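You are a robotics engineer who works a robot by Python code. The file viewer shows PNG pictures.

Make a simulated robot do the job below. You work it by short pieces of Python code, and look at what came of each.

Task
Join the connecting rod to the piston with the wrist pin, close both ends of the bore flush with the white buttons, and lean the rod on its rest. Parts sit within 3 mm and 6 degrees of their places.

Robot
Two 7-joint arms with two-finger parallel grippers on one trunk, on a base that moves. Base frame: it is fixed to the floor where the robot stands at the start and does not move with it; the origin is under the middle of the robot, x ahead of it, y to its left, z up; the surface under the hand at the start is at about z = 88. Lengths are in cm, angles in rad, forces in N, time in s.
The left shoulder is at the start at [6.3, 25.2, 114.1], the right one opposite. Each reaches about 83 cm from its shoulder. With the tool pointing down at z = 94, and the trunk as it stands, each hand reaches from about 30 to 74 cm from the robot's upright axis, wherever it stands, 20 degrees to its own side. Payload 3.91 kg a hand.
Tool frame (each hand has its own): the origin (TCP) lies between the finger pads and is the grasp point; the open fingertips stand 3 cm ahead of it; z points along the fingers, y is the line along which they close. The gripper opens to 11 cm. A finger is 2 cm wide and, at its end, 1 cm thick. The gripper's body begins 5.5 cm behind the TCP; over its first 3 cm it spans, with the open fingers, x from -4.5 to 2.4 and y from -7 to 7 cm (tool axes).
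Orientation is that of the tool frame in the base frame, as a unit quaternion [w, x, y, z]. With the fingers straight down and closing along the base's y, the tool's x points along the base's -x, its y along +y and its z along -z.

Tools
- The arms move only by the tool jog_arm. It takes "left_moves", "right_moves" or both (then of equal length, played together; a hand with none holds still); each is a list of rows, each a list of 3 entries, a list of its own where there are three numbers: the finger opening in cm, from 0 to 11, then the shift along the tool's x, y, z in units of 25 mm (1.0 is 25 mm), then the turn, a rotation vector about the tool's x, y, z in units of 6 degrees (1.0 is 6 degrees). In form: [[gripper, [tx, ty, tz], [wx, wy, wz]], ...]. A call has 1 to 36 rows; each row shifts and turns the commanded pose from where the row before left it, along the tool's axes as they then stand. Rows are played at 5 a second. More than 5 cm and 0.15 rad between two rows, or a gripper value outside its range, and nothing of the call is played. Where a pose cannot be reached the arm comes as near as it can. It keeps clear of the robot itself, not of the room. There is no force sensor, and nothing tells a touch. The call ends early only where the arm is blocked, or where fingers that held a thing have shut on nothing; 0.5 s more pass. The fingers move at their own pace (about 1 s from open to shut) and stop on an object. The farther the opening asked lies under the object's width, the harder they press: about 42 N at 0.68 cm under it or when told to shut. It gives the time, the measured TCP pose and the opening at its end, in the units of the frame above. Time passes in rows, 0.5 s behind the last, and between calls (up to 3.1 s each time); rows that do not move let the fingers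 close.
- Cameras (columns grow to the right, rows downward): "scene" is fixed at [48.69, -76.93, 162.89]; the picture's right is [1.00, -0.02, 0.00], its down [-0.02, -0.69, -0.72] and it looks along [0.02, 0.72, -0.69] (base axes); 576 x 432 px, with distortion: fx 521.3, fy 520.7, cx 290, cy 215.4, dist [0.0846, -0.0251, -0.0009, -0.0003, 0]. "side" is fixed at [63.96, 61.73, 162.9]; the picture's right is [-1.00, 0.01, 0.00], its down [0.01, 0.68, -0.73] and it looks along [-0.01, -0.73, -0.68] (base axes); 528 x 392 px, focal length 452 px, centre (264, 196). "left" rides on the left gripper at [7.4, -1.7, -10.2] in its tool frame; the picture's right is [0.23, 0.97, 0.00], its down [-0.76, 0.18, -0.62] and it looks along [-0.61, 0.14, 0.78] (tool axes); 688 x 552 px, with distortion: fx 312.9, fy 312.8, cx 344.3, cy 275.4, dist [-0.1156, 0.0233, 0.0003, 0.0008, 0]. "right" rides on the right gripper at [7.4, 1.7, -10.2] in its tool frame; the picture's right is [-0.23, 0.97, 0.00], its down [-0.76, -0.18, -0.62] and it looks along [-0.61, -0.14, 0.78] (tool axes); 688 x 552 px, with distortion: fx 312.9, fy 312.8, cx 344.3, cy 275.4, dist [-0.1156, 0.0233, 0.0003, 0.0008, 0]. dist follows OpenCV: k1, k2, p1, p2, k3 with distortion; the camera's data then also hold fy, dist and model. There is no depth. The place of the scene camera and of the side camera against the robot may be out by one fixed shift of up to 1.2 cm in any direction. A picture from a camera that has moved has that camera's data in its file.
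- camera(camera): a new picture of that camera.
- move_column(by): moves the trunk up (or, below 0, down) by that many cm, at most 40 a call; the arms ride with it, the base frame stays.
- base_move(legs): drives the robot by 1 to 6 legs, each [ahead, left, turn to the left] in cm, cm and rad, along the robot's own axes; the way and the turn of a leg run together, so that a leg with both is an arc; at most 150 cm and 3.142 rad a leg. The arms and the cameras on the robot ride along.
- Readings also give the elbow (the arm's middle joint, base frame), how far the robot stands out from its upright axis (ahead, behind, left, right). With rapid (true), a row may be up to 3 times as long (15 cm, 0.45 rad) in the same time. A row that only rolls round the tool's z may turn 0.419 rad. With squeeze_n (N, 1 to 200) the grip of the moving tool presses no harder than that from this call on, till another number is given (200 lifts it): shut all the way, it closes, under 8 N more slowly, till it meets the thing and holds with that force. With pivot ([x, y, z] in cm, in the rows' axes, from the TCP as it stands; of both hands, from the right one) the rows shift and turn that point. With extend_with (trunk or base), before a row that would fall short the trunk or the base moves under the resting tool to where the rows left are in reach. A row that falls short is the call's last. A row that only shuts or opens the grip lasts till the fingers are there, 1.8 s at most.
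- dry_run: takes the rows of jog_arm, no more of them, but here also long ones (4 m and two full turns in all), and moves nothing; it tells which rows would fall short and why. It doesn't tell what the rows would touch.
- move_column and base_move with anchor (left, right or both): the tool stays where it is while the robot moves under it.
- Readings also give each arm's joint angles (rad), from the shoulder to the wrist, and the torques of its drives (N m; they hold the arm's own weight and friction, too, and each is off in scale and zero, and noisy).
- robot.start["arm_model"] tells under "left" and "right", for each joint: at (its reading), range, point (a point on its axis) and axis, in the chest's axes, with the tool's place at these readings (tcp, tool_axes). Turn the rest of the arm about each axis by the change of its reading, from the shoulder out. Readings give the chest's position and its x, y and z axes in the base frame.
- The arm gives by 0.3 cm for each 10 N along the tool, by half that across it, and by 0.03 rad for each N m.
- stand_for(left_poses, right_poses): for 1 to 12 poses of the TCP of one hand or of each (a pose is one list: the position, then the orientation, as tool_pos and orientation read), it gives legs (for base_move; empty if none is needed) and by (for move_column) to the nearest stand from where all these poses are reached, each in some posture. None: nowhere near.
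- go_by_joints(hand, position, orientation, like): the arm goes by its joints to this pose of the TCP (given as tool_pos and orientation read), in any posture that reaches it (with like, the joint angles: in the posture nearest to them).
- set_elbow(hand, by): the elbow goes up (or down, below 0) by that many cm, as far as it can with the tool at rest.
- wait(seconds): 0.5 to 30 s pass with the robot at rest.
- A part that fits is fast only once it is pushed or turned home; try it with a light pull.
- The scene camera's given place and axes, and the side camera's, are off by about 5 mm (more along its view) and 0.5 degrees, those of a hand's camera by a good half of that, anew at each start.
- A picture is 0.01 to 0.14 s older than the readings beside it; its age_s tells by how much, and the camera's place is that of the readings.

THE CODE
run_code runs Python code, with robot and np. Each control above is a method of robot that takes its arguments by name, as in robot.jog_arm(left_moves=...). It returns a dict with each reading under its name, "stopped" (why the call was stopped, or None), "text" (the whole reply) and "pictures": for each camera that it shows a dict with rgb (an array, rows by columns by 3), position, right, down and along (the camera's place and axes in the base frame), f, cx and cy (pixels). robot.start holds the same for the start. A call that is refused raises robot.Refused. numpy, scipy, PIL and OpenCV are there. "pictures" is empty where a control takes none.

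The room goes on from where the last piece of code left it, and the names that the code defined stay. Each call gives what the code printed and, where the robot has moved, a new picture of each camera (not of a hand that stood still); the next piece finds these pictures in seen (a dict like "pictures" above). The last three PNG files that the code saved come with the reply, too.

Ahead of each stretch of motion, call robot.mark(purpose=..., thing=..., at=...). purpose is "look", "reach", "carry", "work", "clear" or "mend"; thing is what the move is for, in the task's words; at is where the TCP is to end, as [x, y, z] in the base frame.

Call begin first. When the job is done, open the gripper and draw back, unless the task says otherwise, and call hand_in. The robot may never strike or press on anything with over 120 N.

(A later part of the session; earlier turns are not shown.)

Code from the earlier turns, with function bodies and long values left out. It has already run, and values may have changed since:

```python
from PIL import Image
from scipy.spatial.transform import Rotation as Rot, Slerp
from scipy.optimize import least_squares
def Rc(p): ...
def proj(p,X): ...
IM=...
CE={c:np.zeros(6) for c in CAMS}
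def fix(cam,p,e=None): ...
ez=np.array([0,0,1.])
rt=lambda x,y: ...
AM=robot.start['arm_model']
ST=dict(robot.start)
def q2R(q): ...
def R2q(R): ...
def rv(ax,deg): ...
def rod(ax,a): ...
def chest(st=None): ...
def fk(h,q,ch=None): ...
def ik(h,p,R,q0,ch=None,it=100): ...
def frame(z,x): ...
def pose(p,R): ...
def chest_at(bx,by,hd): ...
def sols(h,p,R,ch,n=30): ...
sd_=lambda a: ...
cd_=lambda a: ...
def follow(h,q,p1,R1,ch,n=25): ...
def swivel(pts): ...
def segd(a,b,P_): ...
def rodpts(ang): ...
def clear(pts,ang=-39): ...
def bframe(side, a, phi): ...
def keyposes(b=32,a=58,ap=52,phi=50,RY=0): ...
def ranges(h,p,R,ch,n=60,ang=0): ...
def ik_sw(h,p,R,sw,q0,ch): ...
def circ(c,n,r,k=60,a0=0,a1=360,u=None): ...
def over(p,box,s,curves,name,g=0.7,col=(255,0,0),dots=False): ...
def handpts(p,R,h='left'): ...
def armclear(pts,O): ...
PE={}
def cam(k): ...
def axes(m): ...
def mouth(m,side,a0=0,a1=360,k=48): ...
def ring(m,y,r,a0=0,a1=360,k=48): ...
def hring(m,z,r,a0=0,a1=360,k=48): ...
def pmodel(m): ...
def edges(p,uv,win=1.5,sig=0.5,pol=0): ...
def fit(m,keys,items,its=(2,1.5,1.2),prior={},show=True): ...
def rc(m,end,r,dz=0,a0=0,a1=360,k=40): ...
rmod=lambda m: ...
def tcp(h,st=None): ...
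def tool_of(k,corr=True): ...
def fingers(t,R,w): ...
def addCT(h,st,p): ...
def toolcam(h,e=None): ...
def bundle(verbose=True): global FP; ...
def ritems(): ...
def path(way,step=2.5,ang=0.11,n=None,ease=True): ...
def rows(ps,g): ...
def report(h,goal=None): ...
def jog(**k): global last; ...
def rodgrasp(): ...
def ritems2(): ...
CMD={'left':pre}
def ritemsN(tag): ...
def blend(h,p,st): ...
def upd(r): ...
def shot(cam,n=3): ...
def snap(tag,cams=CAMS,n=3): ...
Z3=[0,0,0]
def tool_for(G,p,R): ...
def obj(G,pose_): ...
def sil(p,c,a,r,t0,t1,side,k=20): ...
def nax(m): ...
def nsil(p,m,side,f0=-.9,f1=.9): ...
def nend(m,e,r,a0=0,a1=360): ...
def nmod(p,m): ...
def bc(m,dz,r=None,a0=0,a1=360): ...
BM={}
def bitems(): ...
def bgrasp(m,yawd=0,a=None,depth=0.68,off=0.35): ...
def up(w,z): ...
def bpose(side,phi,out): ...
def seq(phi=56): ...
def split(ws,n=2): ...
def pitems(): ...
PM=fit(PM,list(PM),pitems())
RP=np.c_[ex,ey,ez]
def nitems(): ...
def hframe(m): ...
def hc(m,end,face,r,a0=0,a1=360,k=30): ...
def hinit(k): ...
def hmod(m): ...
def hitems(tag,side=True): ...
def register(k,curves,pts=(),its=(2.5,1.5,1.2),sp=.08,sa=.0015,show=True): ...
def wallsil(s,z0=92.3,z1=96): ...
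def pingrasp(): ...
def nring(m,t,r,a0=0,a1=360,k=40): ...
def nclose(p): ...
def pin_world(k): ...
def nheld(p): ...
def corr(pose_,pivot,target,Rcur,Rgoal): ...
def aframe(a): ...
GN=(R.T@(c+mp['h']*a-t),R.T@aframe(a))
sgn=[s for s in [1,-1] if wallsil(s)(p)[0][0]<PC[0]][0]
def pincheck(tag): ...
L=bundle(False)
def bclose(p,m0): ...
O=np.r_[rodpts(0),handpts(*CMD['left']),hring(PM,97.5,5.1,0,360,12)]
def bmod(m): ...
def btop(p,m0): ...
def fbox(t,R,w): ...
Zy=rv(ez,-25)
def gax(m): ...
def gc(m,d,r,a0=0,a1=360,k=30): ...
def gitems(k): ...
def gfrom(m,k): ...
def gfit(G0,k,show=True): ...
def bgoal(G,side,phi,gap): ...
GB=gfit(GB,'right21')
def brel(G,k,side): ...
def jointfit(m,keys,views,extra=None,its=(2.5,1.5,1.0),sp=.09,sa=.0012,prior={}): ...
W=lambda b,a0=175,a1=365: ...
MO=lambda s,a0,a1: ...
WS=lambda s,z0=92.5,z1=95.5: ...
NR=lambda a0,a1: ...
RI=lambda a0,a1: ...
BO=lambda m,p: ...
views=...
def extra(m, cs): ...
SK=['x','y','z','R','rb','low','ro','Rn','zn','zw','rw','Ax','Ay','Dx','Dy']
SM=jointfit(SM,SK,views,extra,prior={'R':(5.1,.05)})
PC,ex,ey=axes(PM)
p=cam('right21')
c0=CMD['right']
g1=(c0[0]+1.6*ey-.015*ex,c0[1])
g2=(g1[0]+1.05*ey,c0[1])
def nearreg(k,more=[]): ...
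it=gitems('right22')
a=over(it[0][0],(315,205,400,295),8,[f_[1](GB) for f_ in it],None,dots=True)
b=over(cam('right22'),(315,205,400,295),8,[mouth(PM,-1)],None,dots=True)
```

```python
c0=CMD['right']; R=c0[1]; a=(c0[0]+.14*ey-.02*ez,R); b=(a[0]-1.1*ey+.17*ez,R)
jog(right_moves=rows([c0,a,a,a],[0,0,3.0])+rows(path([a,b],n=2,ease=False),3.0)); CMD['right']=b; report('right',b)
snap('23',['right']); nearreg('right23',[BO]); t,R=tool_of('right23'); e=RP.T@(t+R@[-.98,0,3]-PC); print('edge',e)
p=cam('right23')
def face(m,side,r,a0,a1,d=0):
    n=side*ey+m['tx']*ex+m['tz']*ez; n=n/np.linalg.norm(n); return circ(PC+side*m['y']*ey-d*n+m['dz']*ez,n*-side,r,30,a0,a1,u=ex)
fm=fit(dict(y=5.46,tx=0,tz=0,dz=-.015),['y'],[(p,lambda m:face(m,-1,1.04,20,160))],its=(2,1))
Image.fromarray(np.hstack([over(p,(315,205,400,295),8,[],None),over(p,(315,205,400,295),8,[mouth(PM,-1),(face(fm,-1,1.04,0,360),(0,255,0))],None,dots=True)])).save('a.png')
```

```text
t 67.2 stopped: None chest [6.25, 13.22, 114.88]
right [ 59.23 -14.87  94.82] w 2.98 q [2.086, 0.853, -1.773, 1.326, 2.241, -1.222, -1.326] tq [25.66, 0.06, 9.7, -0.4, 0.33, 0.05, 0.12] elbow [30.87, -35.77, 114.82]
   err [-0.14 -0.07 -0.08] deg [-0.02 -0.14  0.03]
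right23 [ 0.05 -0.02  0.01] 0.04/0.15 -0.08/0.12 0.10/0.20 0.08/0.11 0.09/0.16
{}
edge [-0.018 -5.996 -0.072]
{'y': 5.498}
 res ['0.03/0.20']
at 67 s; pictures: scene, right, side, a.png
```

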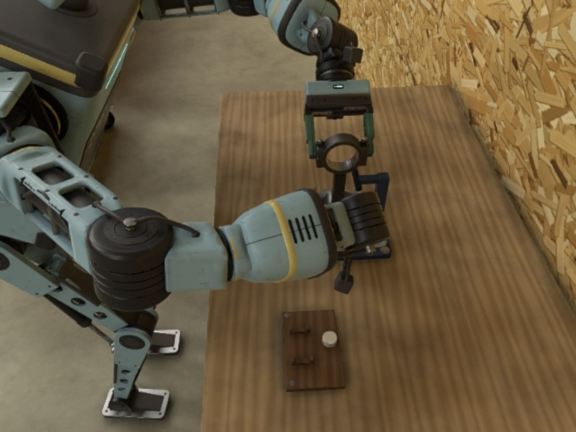

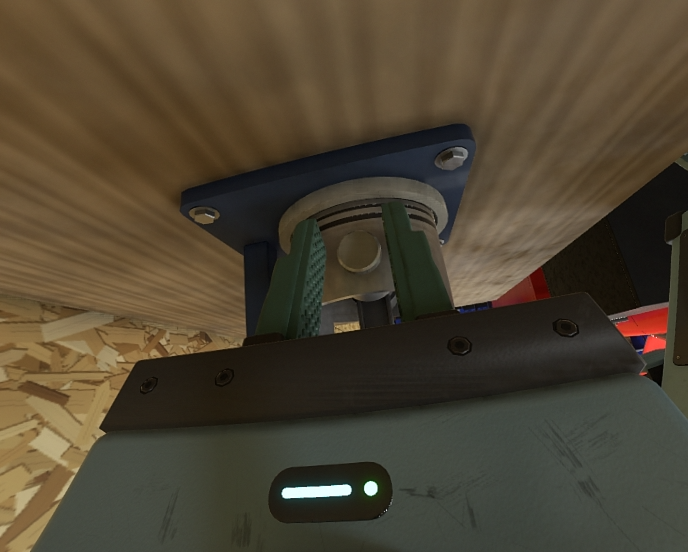

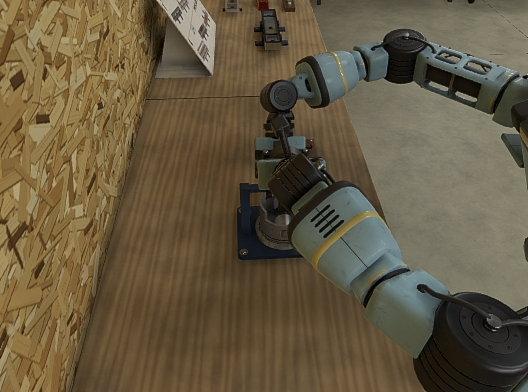

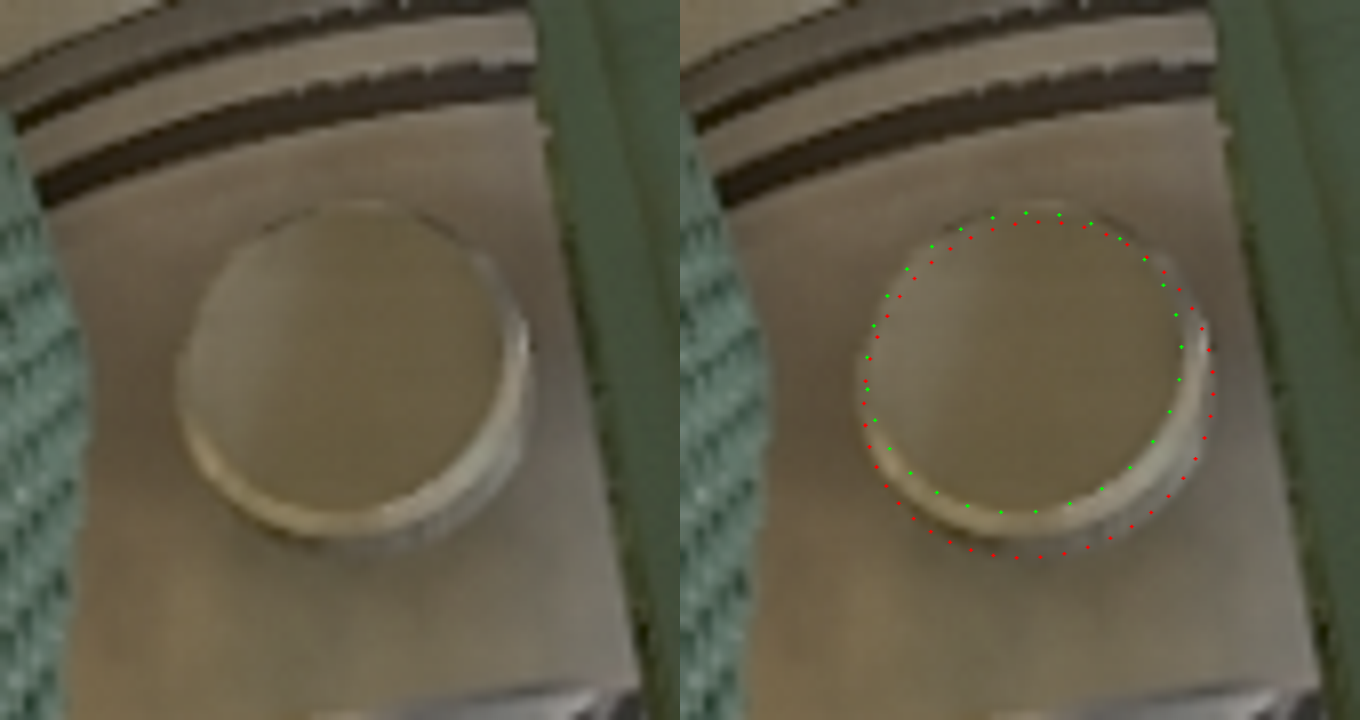

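```python
c0=CMD['right']; R=c0[1]; a=(c0[0]+.99*ey+.04*ez,R)
robot.mark(purpose='work',thing='first white button',at=a[0].tolist())
jog(right_moves=[[1.3,Z3,Z3]]+rows(path([c0,a],n=5,ease=False),1.3)); CMD['right']=a; report('right',a); report('left',CMD['left'])
snap('24',['right']); nearreg('right24'); t,R=tool_of('right24'); e=RP.T@(t+R@[-.98,0,3]-PC); print('edge',e)
p=cam('right24')
Image.fromarray(np.hstack([over(p,(315,205,400,295),8,[],None),over(p,(315,205,400,295),8,[mouth(PM,-1),(face(dict(fm,y=5.03),-1,1.04,0,360),(0,255,0))],None,dots=True)])).save('a.png')
```

```text
t 68.9 stopped: None chest [6.24, 13.22, 114.89]
right [ 59.4  -13.79  95.05] w 1.28 q [2.084, 0.846, -1.768, 1.344, 2.232, -1.208, -1.302] tq [24.86, -1.04, 9.45, -0.44, 0.41, 0.28, 0.1] elbow [30.93, -35.62, 114.59]
   err [0.08 0.03 0.11] deg [-0.04 -0.27 -0.1 ]
left [ 58.79  -3.88 108.63] w 8.78 q [2.162, 0.124, -1.639, 1.213, -0.84, 0.668, -0.71] tq [21.3, 0.92, 9.73, -0.77, 1.04, -1.78, 0.03] elbow [41.85, 38.54, 118.13]
   err [-0.14  0.04 -0.03] deg [0.15 0.02 0.02]
right24 [-0.06 -0.07 -0.05] 0.00/0.21 -0.08/0.13 0.11/0.09 0.08/0.14
{}
edge [-0.047 -4.998 -0.025]
at 69 s; pictures: scene, right, side, a.png
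```

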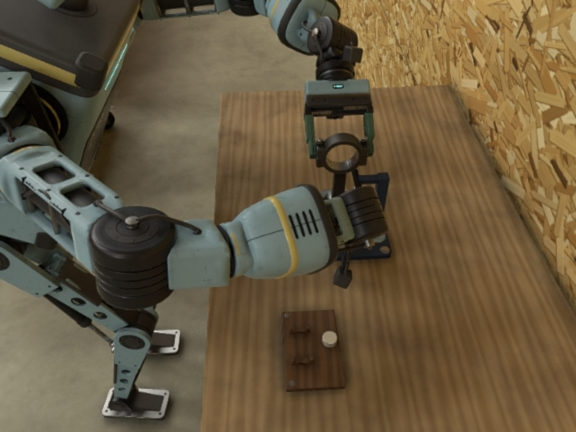

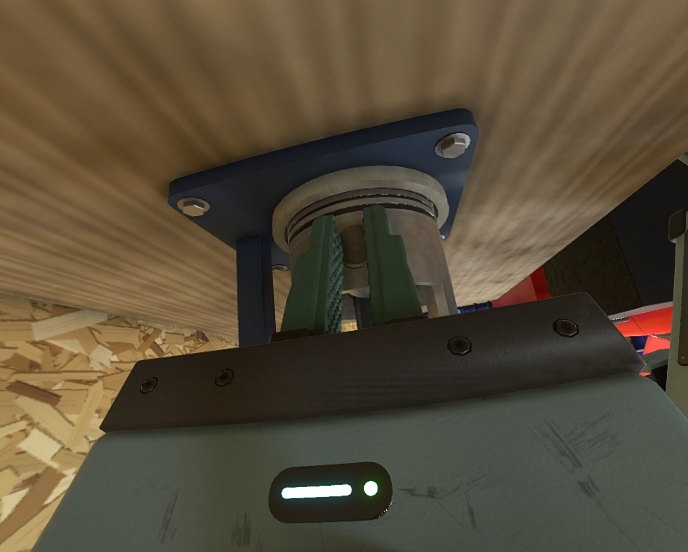

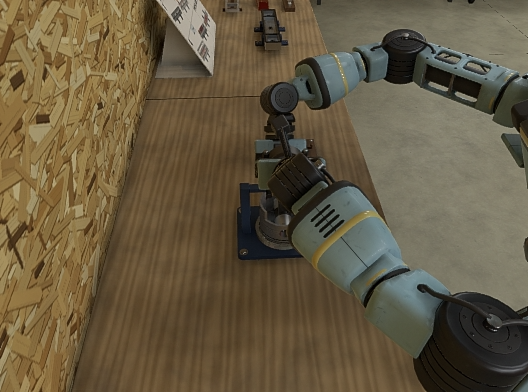

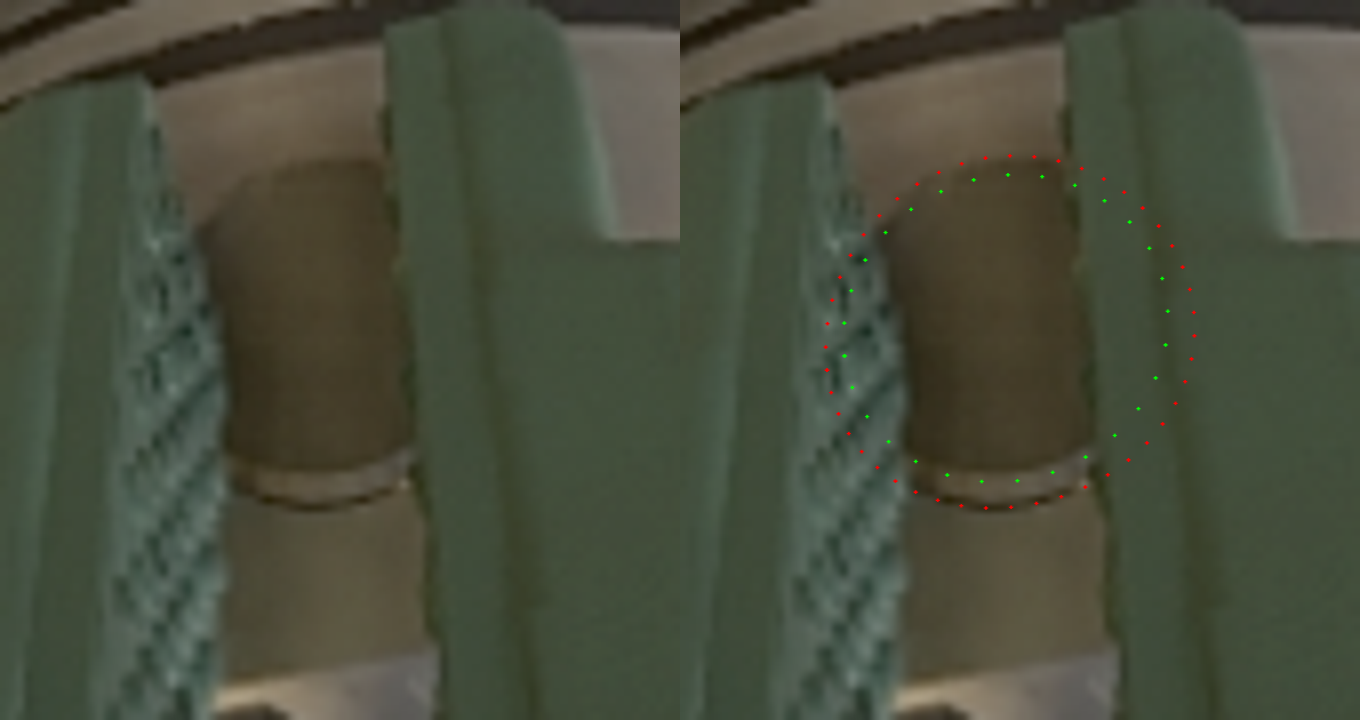

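```python
fm=fit(dict(y=5.15,tx=0,tz=0,dz=-.015),['y'],[(p,lambda m:face(m,-1,1.04,60,125),0)],its=(1,.7))
d=fm['y']-5.03
if d>.05:
    c0=CMD['right']; a=(c0[0]+min(d,.15)*ey,c0[1]); jog(right_moves=rows([c0,a],1.3)); CMD['right']=a; report('right',a)
snap('25',['right']); nearreg('right25'); t,R=tool_of('right25'); e=RP.T@(t+R@[-.98,0,3]-PC); print('edge',e)
p=cam('right25'); fm=fit(dict(fm,y=5.05),['y'],[(p,lambda m:face(m,-1,1.04,60,125),0)],its=(1,.7))
Image.fromarray(np.hstack([over(p,(315,205,400,295),8,[],None),over(p,(315,205,400,295),8,[mouth(PM,-1),(face(fm,-1,1.04,0,360),(0,255,0))],None,dots=True)])).save('a.png')
```

```text
{'y': 5.18}
 res ['0.01/0.14']
t 69.5 stopped: None chest [6.25, 13.22, 114.89]
right [ 59.29 -13.63  94.87] w 1.28 q [2.084, 0.843, -1.768, 1.344, 2.232, -1.206, -1.299] tq [24.47, -1.14, 9.55, -0.23, 0.41, 0.27, 0.11] elbow [31.26, -35.46, 115.13]
   err [-0.03  0.04 -0.07] deg [-0.04 -0.27 -0.1 ]
right25 [ 0.02 -0.04  0.05] 0.07/0.12 -0.14/0.13 0.06/0.10 0.07/0.13
{}
edge [ 0.001 -4.829 -0.046]
{'y': 4.982}
 res ['0.01/0.15']
at 70 s; pictures: scene, side, a.png
```

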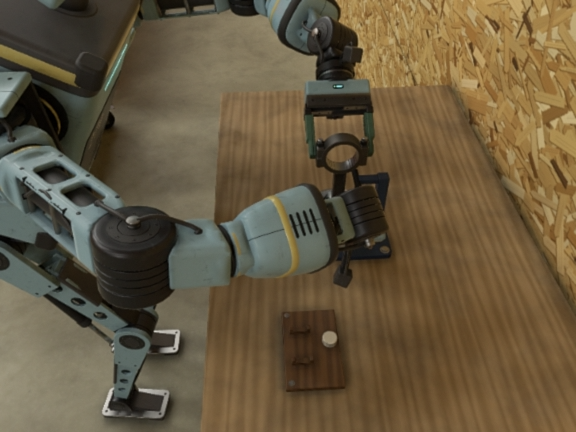

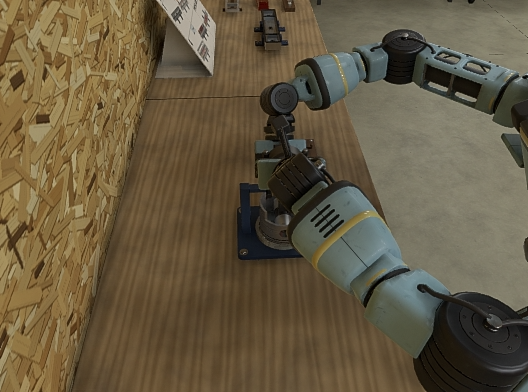

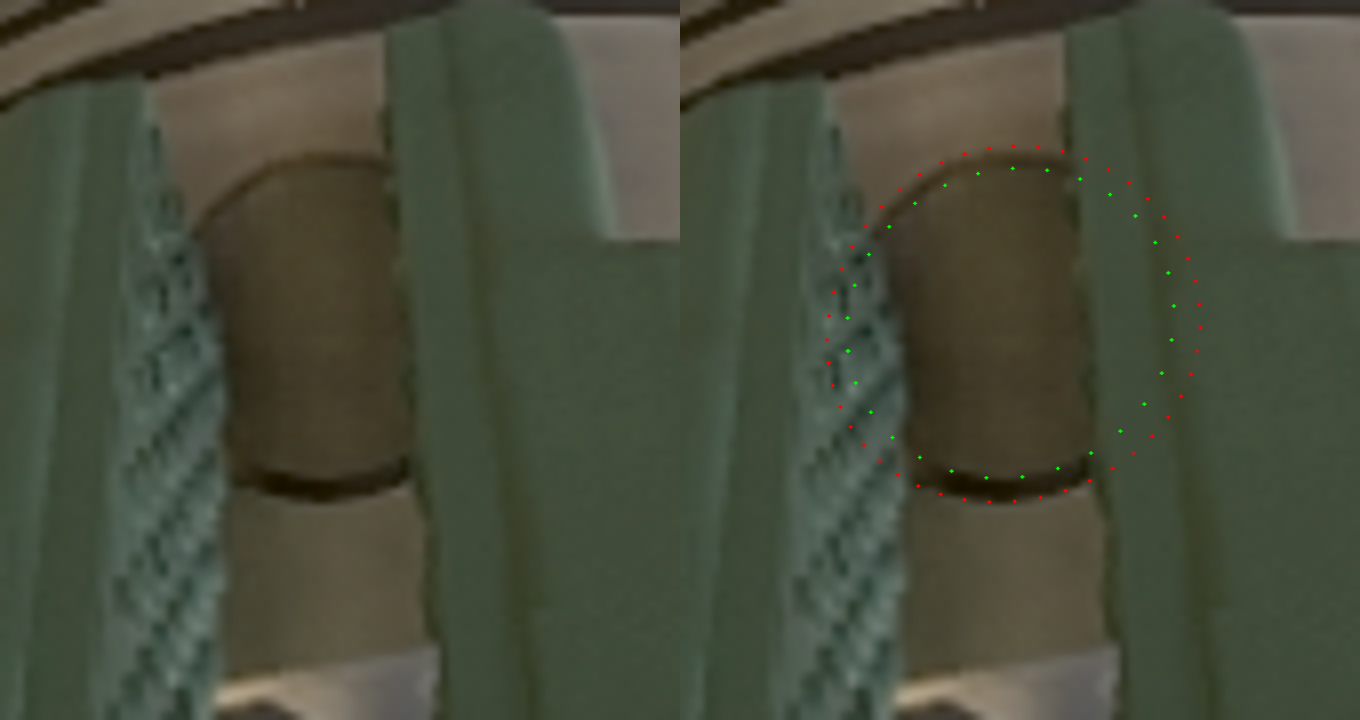

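```python
BM['U2'].update(z=90.38,h=1.25,r=1.174,ch=.135)
b2=bgrasp(dict(BM['U2'],y=BM['U2']['y']+.08),-25,58,.62,.22); c0=CMD['right']; pre=up(b2,1.8); Rm=Slerp([0,1],Rot.from_matrix([c0[1],b2[1]]))
ps=path([c0,(c0[0]-1.5*ey,c0[1]),(np.array([57,-23.5,97.]),Rm(.5).as_matrix()),pre])
print(min(np.linalg.norm(handpts(*w,'right')[:32,None]-O,axis=2).min() for w in ps),robot.dry_run(right_moves=rows(ps+[b2],3.6))['text'])
robot.mark(purpose='reach',thing='second white button',at=b2[0].tolist())
g=np.full(len(ps)-1,3.6); g[:2]=1.3
jog(right_moves=rows(ps,g)); CMD['right']=pre; report('right',pre)
snap('26',['right','scene']); p=cam('right26')
m=fit(BM['U2'],['x','y'],btop(p,BM['U2']),its=(5,3,1.5)); mz=fit(m,['x','y','z'],btop(p,m),its=(1.5,1))
over(p,(270,185,430,310),6,bmod(mz),'a.png',dots=True); over(cam('scene26'),(305,195,375,260),12,[],'b.png')
```

```text
4.9517951146957495 every row is in reach
t 74.3 stopped: None chest [6.3, 13.17, 115.12]
right [ 54.51 -30.77  93.88] w 3.55 q [2.248, 1.279, -2.159, 2.143, 0.312, -1.15, -1.408] tq [15.37, -2.45, 8.91, 1.22, -0.56, -0.16, 0.12] elbow [18.65, -43.32, 115.06]
   err [ 0.03 -0.02 -0.12] deg [-0.12  0.07  0.22]
{'x': 55.975, 'y': -31.377}
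 res ['0.06/0.09', '0.03/0.11']
{'x': 55.989, 'y': -31.38, 'z': 90.344}
 res ['0.01/0.11', '-0.01/0.10']
at 74 s; pictures: scene, right, side, a.png, b.png
```

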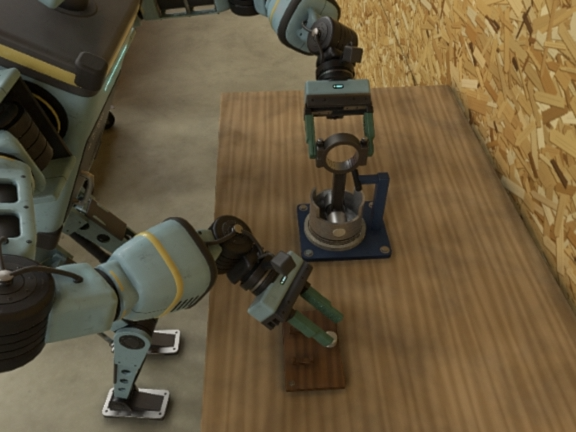

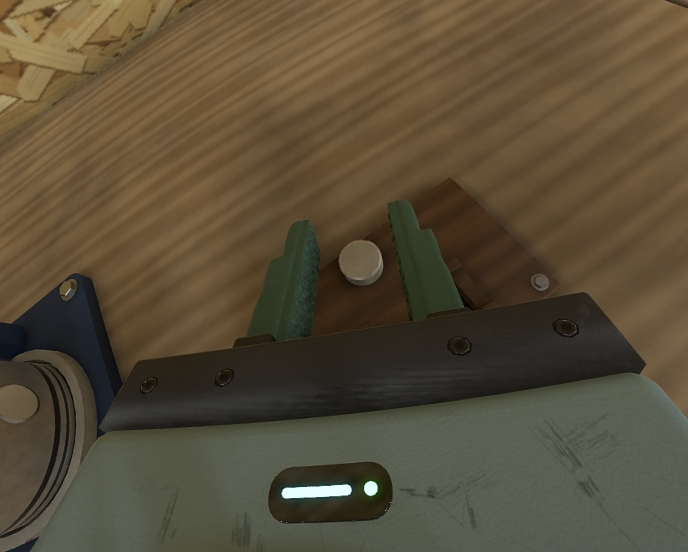

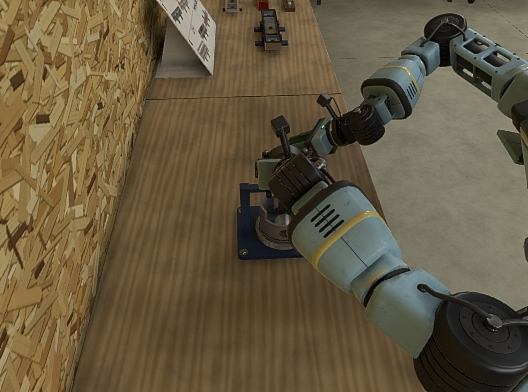

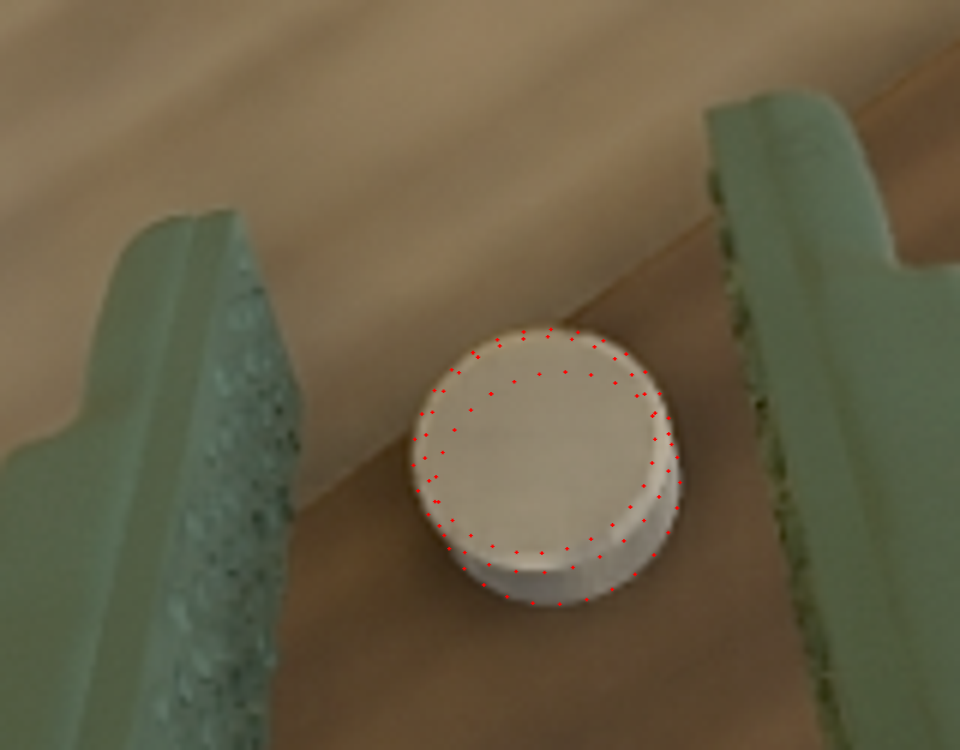

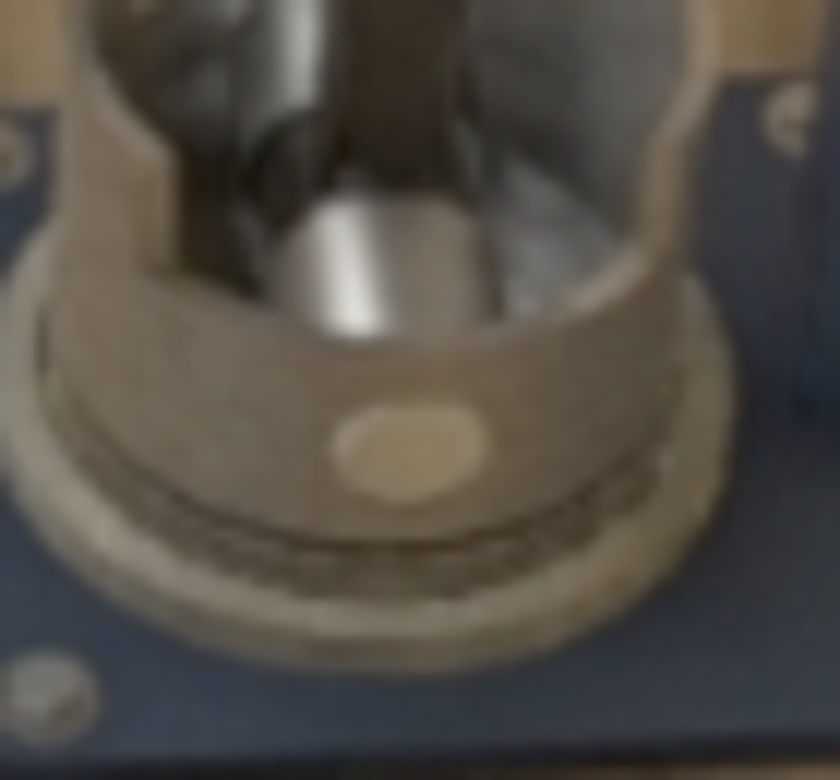

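```python
t,R=tool_of('right26'); tgt=bgrasp(mz,-25,58,.64,.19)
g=(CMD['right'][0]+(tgt[0]+tgt[1]@[-1,0,3])-(t+R@[-1,0,3]),CMD['right'][1])
jog(right_moves=rows(path([CMD['right'],g],n=4),3.3)); CMD['right']=g; report('right',g)
snap('27',['right']); p=cam('right27')
m=fit(mz,['x','y'],btop(p,mz),its=(5,3,1.5)); m=fit(m,['x','y','z'],btop(p,m),its=(1.5,1))
t,R=tool_of('right27'); print('corner rel',Zy.T@(t+R@[-1,0,3]-[m['x'],m['y'],m['z']]))
over(p,(270,185,430,310),6,bmod(m),'a.png',dots=True)
```

```text
t 75.5 stopped: None chest [6.3, 13.16, 115.12]
right [ 54.5  -30.63  92.28] w 3.28 q [2.203, 1.262, -2.166, 2.129, 0.267, -1.145, -1.361] tq [15.4, -1.62, 8.69, 1.42, -0.56, -0.36, 0.09] elbow [19.07, -43.25, 114.74]
   err [ 0.1   0.05 -0.02] deg [-0.14 -0.03  0.23]
{'x': 56.199, 'y': -31.433}
 res ['-0.19/0.17', '-0.10/0.09']
{'x': 56.159, 'y': -31.424, 'z': 90.439}
 res ['0.01/0.17', '-0.00/0.09']
corner rel [ 0.138  0.104 -0.604]
at 76 s; pictures: scene, right, side, a.png
```

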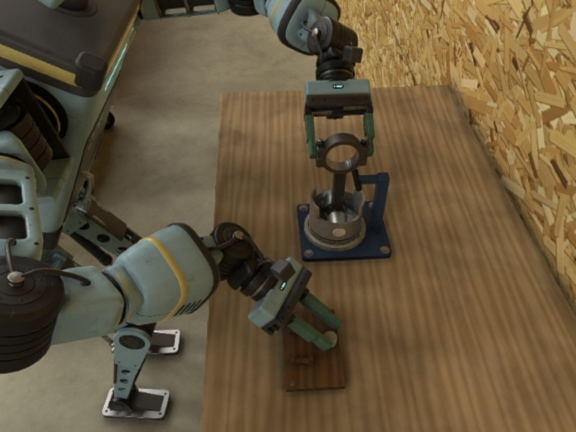

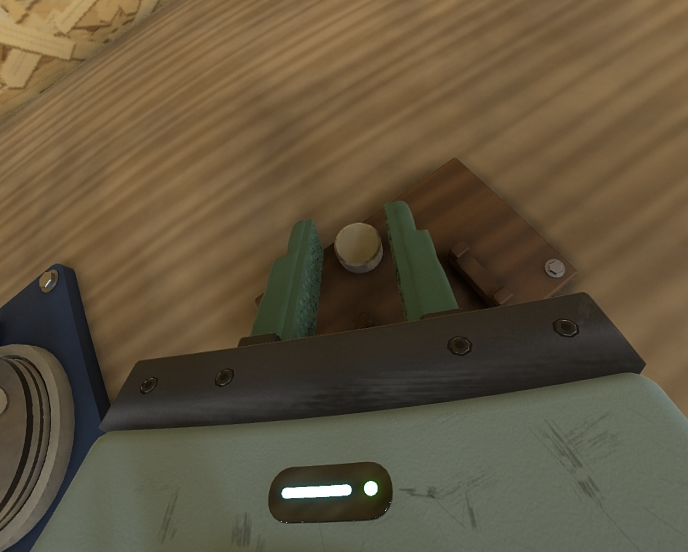

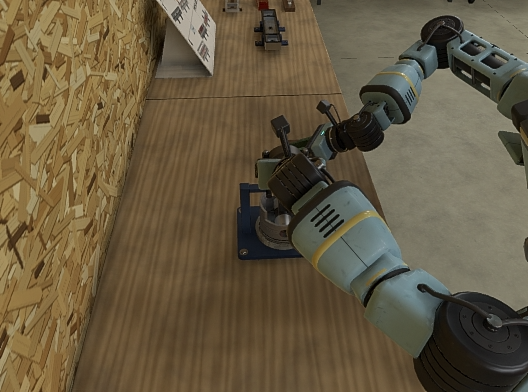

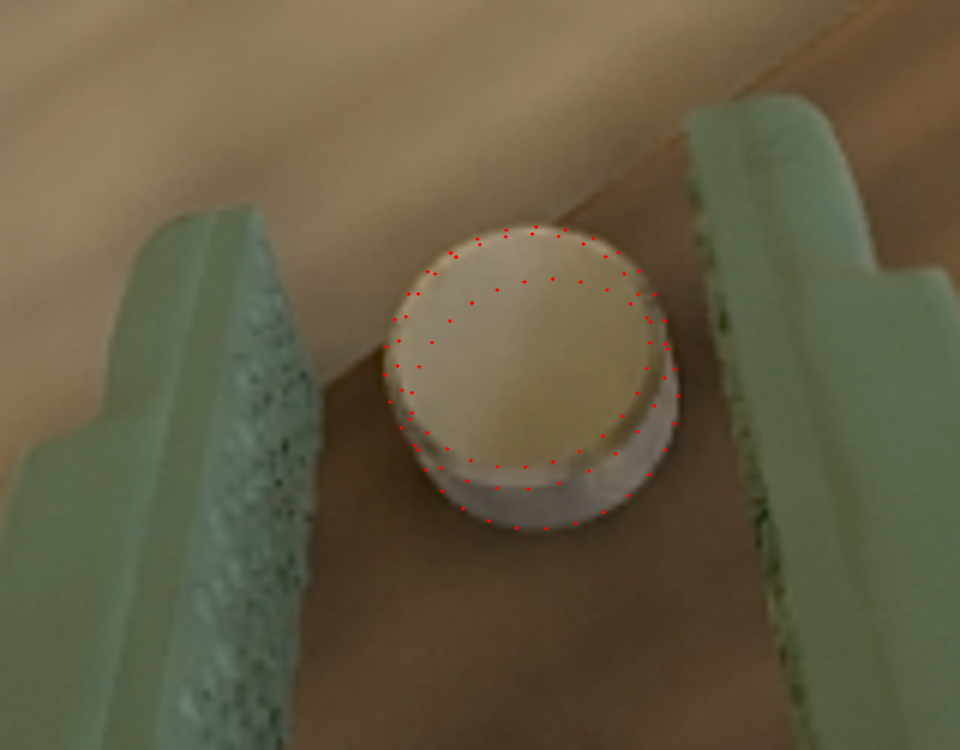

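```python
G27=gfrom(m,'right27')
g=(CMD['right'][0]+Zy@[.06,-.08,-.01],CMD['right'][1])
jog(right_moves=rows([CMD['right'],g],2.9)+[[0,Z3,Z3]]); CMD['right']=g; report('right',g)
if 2.0<ST['right_gripper_width']<2.5:
    robot.mark(purpose='carry',thing='second white button',at=[57,1.5,94])
    g=(g[0]+[-.4,.3,2.0],g[1]); jog(right_moves=rows(path([CMD['right'],g],n=2),0)); CMD['right']=g; report('right',g)
snap('28',['right'])
GB1=GB; GB=gfit(dict(G27,y=0),'right28'); GB=gfit(GB,'right28')
it=gitems('right28'); over(it[0][0],(320,210,395,290),10,[f[1](GB) for f in it],'a.png',dots=True)
def densehand(p,R,h='right',w=2.3):
    pts=[[x,y,z] for x in [-2.5,0,2.4] for y in np.linspace(-6.3,6.3,7) for z in [-5.5,-8,-11]]+[[-4.5,y,z] for y in [-2,2] for z in [-6.5,-9,-12]]
    pts+=[[7.9+a,(-1.7 if h=='left' else 1.7)+b,-11+c] for a in [-2,2] for b in [-2,2] for c in [-2,2]]
    pts+=[[x,s*(w/2+(1 if z>.5 else 1.6)),z] for x in [-1,1] for s in [-1,1] for z in [-4,-2,0,1.5,3]]+[[4.3*cd_(a),4.3*sd_(a),-14] for a in range(0,360,45)]
    return p+np.array(pts)@R.T
def pistond(P_):
    r=np.linalg.norm(P_[:,:2]-PC[:2],axis=1)-5.1; z=P_[:,2]-97.6; return np.min(np.hypot(np.maximum(r,0),np.maximum(z,0))+np.minimum(np.maximum(r,z),0))
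LH=np.r_[densehand(*CMD['left'],'left',8.8),rodpts(0)]
def preview(ps,every=2):
    q=np.array(ST['right_joint angles']); rg=np.array(AM['right']['range'])
    for i,w in enumerate(ps):
        q,e=ik('right',*w,q); pts=fk('right',q)[2]; H=densehand(*w)
        if i%every==0 or i==len(ps)-1: print(i,w[0].round(0),q.round(2),'sw %.0f'%swivel(pts),'minz %.1f piston %.1f hand-left %.1f arm-left %.1f'%(H[:,2].min(),pistond(H),np.linalg.norm(H[:,None]-LH,axis=2).min(),armclear(pts,LH)))
PHI=56
goal=bgoal(GB,1,PHI,2.5); c0=CMD['right']; Rm=Slerp([0,1],Rot.from_matrix([c0[1],goal[1]])); Rr=lambda s:Rm(s).as_matrix()
way=[c0,(np.array([49.5,-20,98.]),Rr(.25)),(np.array([47,-7,99.]),Rr(.6)),(np.array([50.5,3.0,97.]),Rr(.9)),goal]
ps=path(way); print(len(ps),goal[0]); preview(ps)
print(robot.dry_run(right_moves=rows(ps+[bgoal(GB,1,PHI,-.9)],0))['text'])
```

```text
t 76.2 stopped: None chest [6.3, 13.17, 115.12]
right [ 54.35 -30.74  92.34] w 2.14 q [2.203, 1.264, -2.166, 2.126, 0.267, -1.141, -1.363] tq [15.51, -1.8, 8.59, 1.15, -0.5, -0.21, 0.08] elbow [19.05, -43.5, 114.75]
   err [-0.07  0.04  0.05] deg [-0.04  0.21  0.13]
t 77.0 stopped: None chest [6.29, 13.17, 115.12]
right [ 54.03 -30.43  94.29] w 2.13 q [2.241, 1.292, -2.142, 2.168, 0.316, -1.169, -1.415] tq [15.54, -2.32, 9.0, 1.15, -0.59, -0.29, 0.04] elbow [18.14, -43.65, 114.78]
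   err [0.01 0.05 0.  ] deg [-0.04  0.21  0.13]
{'u': -0.059, 'v': -0.002, 'a': 58.055, 'b': 0.212}
 res ['0.10/0.08', '-0.04/0.22', '0.13/0.18']
{'u': -0.0, 'v': 0.0, 'a': 58.013, 'b': 0.214}
 res ['0.10/0.09', '-0.03/0.22', '0.14/0.19']
24 [57.047  4.267 94.073]
0 [ 54. -30.  94.] [ 2.24  1.29 -2.14  2.16  0.31 -1.17 -1.41] sw -76 minz 91.8 piston 12.7 hand-left 15.9 arm-left 15.7
2 [ 53. -29.  95.] [ 2.26  1.27 -2.15  2.23  0.34 -1.25 -1.47] sw -76 minz 92.6 piston 11.3 hand-left 14.1 arm-left 14.7
4 [ 51. -25.  97.] [ 2.3   1.19 -2.15  2.33  0.39 -1.41 -1.58] sw -76 minz 93.9 piston 9.0 hand-left 11.6 arm-left 13.5
6 [ 50. -21.  98.] [ 2.33  1.07 -2.15  2.4   0.46 -1.56 -1.65] sw -75 minz 94.7 piston 7.7 hand-left 9.6 arm-left 13.1
8 [ 49. -17.  98.] [ 2.34  0.91 -2.14  2.43  0.55 -1.69 -1.71] sw -72 minz 95.0 piston 7.0 hand-left 5.9 arm-left 13.1
10 [ 48. -13.  99.] [ 2.35  0.74 -2.12  2.43  0.66 -1.8  -1.77] sw -70 minz 95.2 piston 5.2 hand-left 5.1 arm-left 13.4
12 [47. -9. 99.] [ 2.35  0.57 -2.09  2.4   0.78 -1.87 -1.85] sw -67 minz 95.4 piston 4.5 hand-left 5.1 arm-left 11.5
14 [47. -5. 99.] [ 2.35  0.41 -2.07  2.33  0.87 -1.91 -1.96] sw -65 minz 95.3 piston 3.9 hand-left 4.6 arm-left 10.0
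16 [48. -1. 98.] [ 2.34  0.25 -2.06  2.21  0.94 -1.9  -2.11] sw -63 minz 94.9 piston 3.5 hand-left 5.2 arm-left 7.6
18 [50.  2. 97.] [ 2.33  0.13 -2.09  2.07  0.98 -1.87 -2.3 ] sw -60 minz 93.9 piston 3.8 hand-left 5.6 arm-left 5.9
20 [52.  4. 96.] [ 2.32  0.07 -2.13  1.94  0.96 -1.8  -2.47] sw -57 minz 92.6 piston 3.3 hand-left 5.4 arm-left 4.4
22 [56.  4. 94.] [ 2.29  0.03 -2.18  1.79  0.93 -1.71 -2.62] sw -55 minz 90.9 piston 3.1 hand-left 5.6 arm-left 2.3
23 [57.  4. 94.] [ 2.29  0.02 -2.19  1.76  0.93 -1.69 -2.65] sw -55 minz 90.6 piston 3.1 hand-left 5.7 arm-left 1.8
every row is in reach
at 77 s; pictures: scene, right, side, a.png
```

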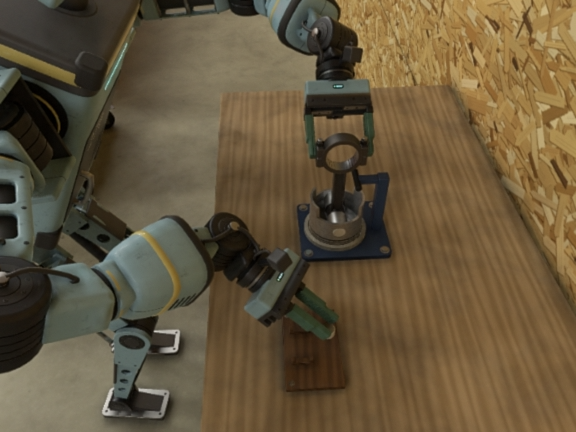

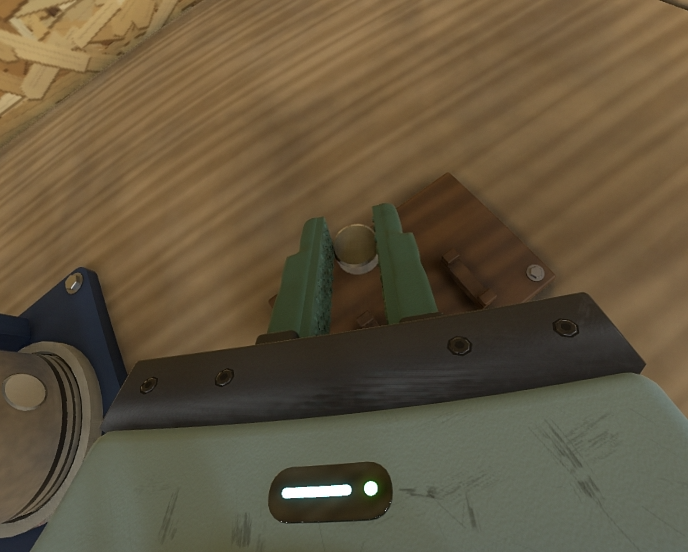

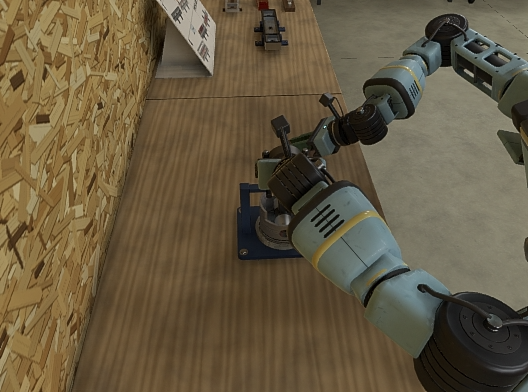

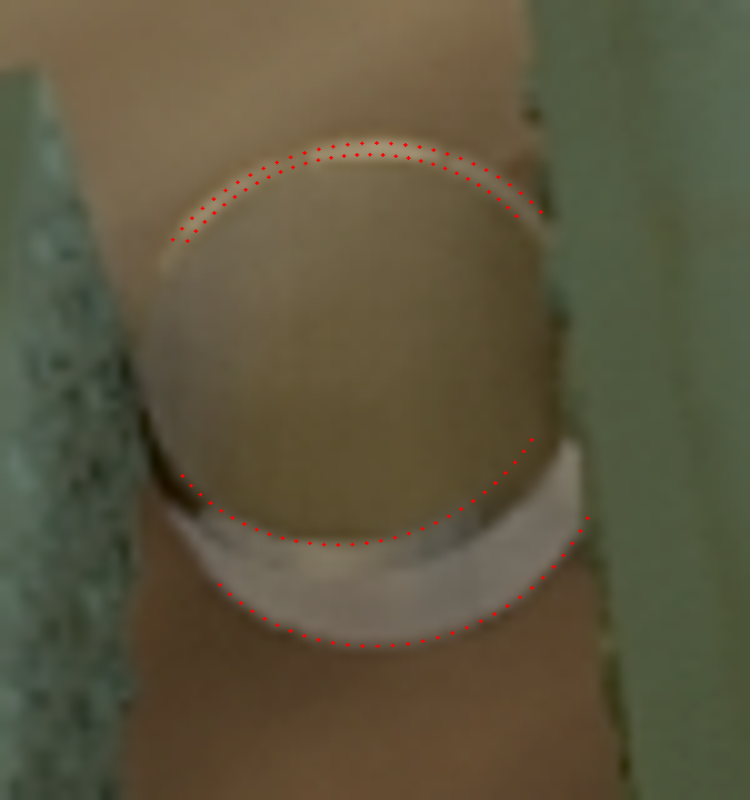

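```python
PHI=58
goal=bgoal(GB,1,PHI,2.5); Rm=Slerp([0,1],Rot.from_matrix([c0[1],goal[1]]))
way=[c0,(np.array([50,-20,98.]),Rr(.25)),(np.array([47.6,-7,99.]),Rr(.6)),(np.array([50.7,3.0,97.]),Rr(.9)),goal]
ps=path(way,n=28); dr=robot.dry_run(right_moves=rows(ps+[bgoal(GB,1,PHI,-.9)],0))['text']; print(dr); preview(ps+[bgoal(GB,1,PHI,-.9)],7)
if dr.startswith('every'):
    robot.mark(purpose='carry',thing='second white button',at=bgoal(GB,1,PHI,-.8)[0].tolist())
    jog(right_moves=rows(ps,0)); CMD['right']=goal; report('right',goal); report('left',CMD['left'])
    snap('29'); brel(GB,'right29',1)
    p=cam('right29'); over(p,(150,60,560,345),3,[mouth(PM,1),hring(SM,SM['zn'],SM['Rn'],20,200),hring(SM,SM['low'],SM['R']-SM['wall'],40,140)]+[circ([L[b][0],L[b][1],SM['zw']],ez,.87) for b in 'BC'],'a.png',dots=True)
```

```text
every row is in reach
0 [ 54. -30.  94.] [ 2.24  1.29 -2.14  2.16  0.31 -1.17 -1.41] sw -76 minz 91.8 piston 12.7 hand-left 15.9 arm-left 15.7
7 [ 50. -21.  98.] [ 2.33  1.07 -2.15  2.38  0.46 -1.55 -1.64] sw -74 minz 94.7 piston 7.4 hand-left 9.7 arm-left 12.7
14 [ 48. -10.  99.] [ 2.34  0.6  -2.1   2.4   0.73 -1.86 -1.82] sw -68 minz 95.4 piston 3.9 hand-left 4.7 arm-left 11.5
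21 [49.  1. 98.] [ 2.33  0.17 -2.08  2.12  0.94 -1.9  -2.2 ] sw -61 minz 94.5 piston 3.5 hand-left 5.2 arm-left 6.4
28 [57.  4. 94.] [ 2.28  0.02 -2.2   1.76  0.9  -1.7  -2.62] sw -54 minz 90.5 piston 3.1 hand-left 5.9 arm-left 2.0
29 [57.  1. 94.] [ 2.31  0.1  -2.24  1.84  0.86 -1.68 -2.6 ] sw -53 minz 90.5 piston -0.2 hand-left 5.2 arm-left 2.1
t 83.0 stopped: None chest [6.38, 13.16, 115.07]
right [56.96  4.23 94.02] w 2.13 q [2.318, -0.01, -2.246, 1.77, 0.935, -1.66, -2.585] tq [23.94, 1.25, 6.97, -3.46, -0.35, -1.04, 0.13] elbow [39.82, -10.19, 121.8]
   err [-0.05 -0.04  0.  ] deg [-0.03 -0.09  0.44]
left [ 58.79  -3.88 108.61] w 8.78 q [2.169, 0.122, -1.656, 1.211, -0.815, 0.66, -0.724] tq [21.37, 1.31, 9.76, -0.75, 1.07, -1.76, 0.09] elbow [41.69, 38.25, 118.94]
   err [-0.14  0.04 -0.05] deg [0.15 0.02 0.02]
front rel [-0.108  7.504 -0.003] axis err deg [-0.378 -0.03 ] corner [ 0.067  8.168 -0.111]
at 83 s; pictures: scene, right, side, a.png
```

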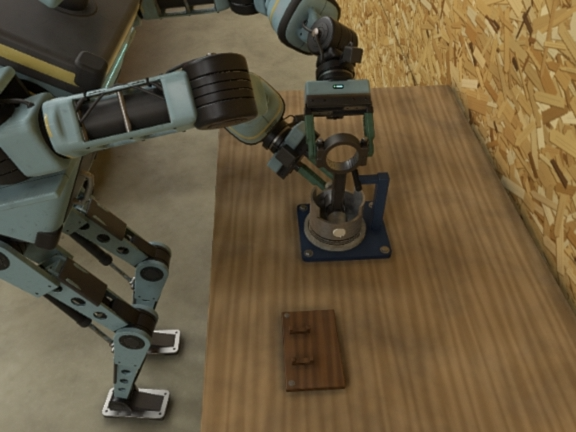

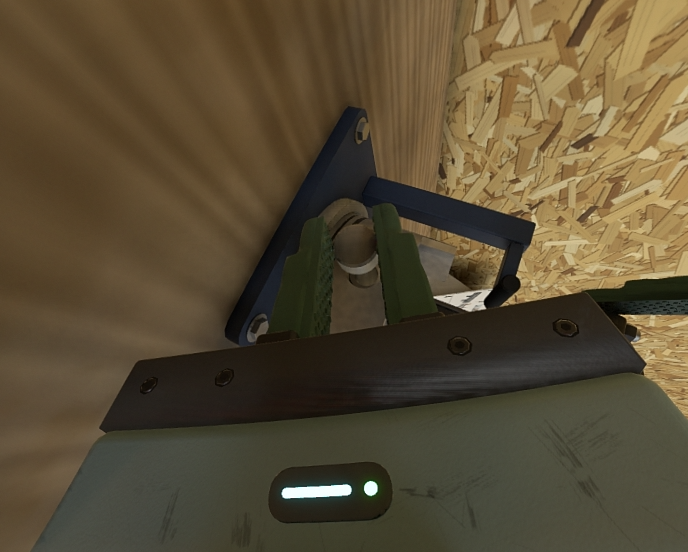

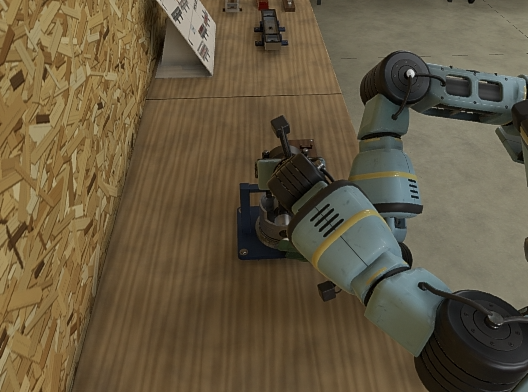

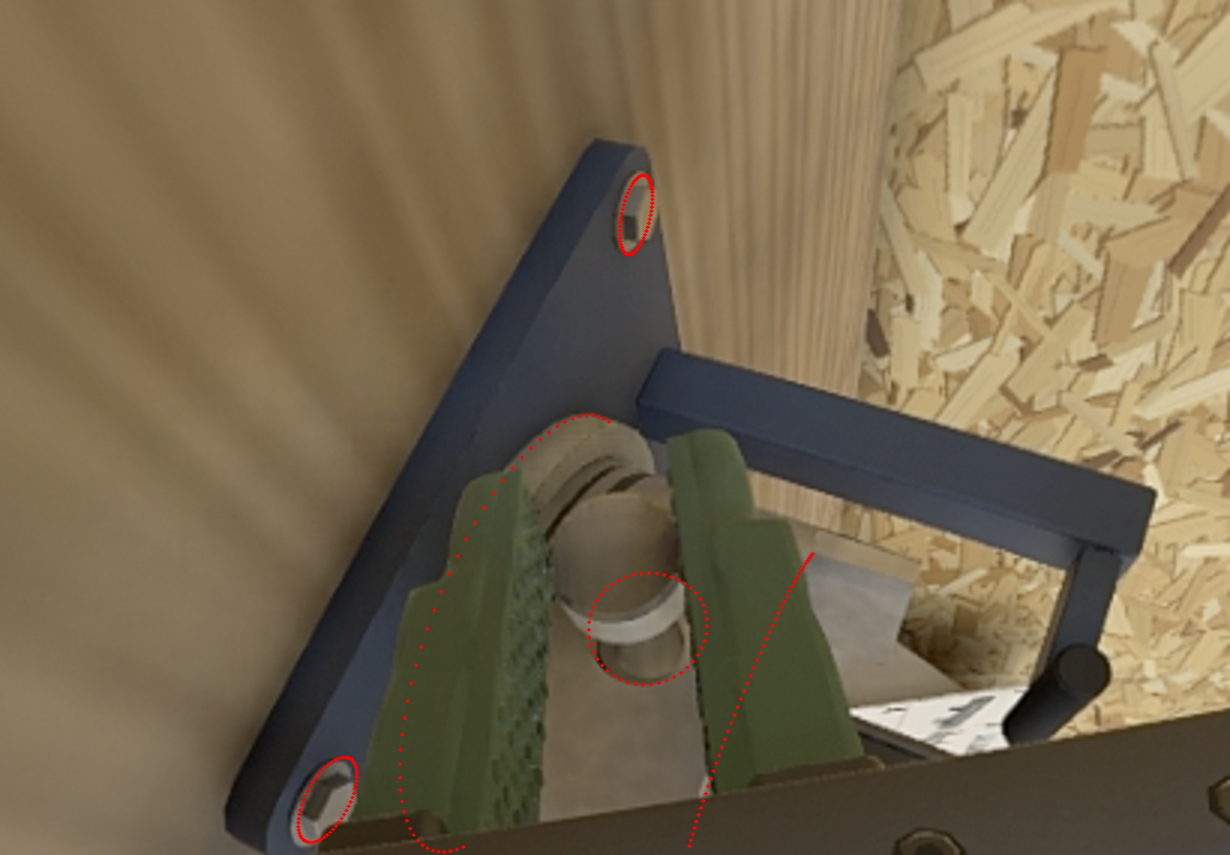

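```python
for a,b in ['AB','DC']:
    P_=np.array([SM[a+'x'],SM[a+'y'],0]); Q=P_-2*((P_-PC)@ey)*ey; SM[b+'x'],SM[b+'y']=Q[0],Q[1]; print(b,Q,L[b])
def farreg(k,a0=70,a1=215,mo=True):
    v=[W('B',10,190),W('C',30,200),NR(25,75)]+([MO(1,a0,a1)]*2 if mo else [])
    jointfit(SM,[],{k:v},its=(3.5,2,1)); return v
v=farreg('right29'); GB=gfit(GB,'right29'); f,nn=brel(GB,'right29',1)
p=cam('right29'); over(p,(215,100,420,350),4,[f_(SM,p) for f_ in v],'a.png',dots=True); over(p,(325,235,395,300),12,[f_(SM,p) for f_ in v],'b.png',dots=True)
```

```text
B [53.072 -0.374  0.   ] [53.025 -0.308 89.257]
C [67.465  0.191  0.   ] [67.395  0.292 89.182]
right29 [ 0.08 -0.2   0.03] -0.07/0.28 -0.15/0.11 0.24/0.18 -0.09/0.19 -0.09/0.19
{}
{'u': 0.006, 'v': 0.001, 'a': 58.092, 'b': 0.057}
 res ['-0.01/0.13', '-0.03/0.13', '-0.02/0.17']
front rel [-0.021  7.299  0.025] axis err deg [-0.393 -0.172] corner [ 0.148  7.963 -0.082]
at 83 s; pictures: a.png, b.png
```

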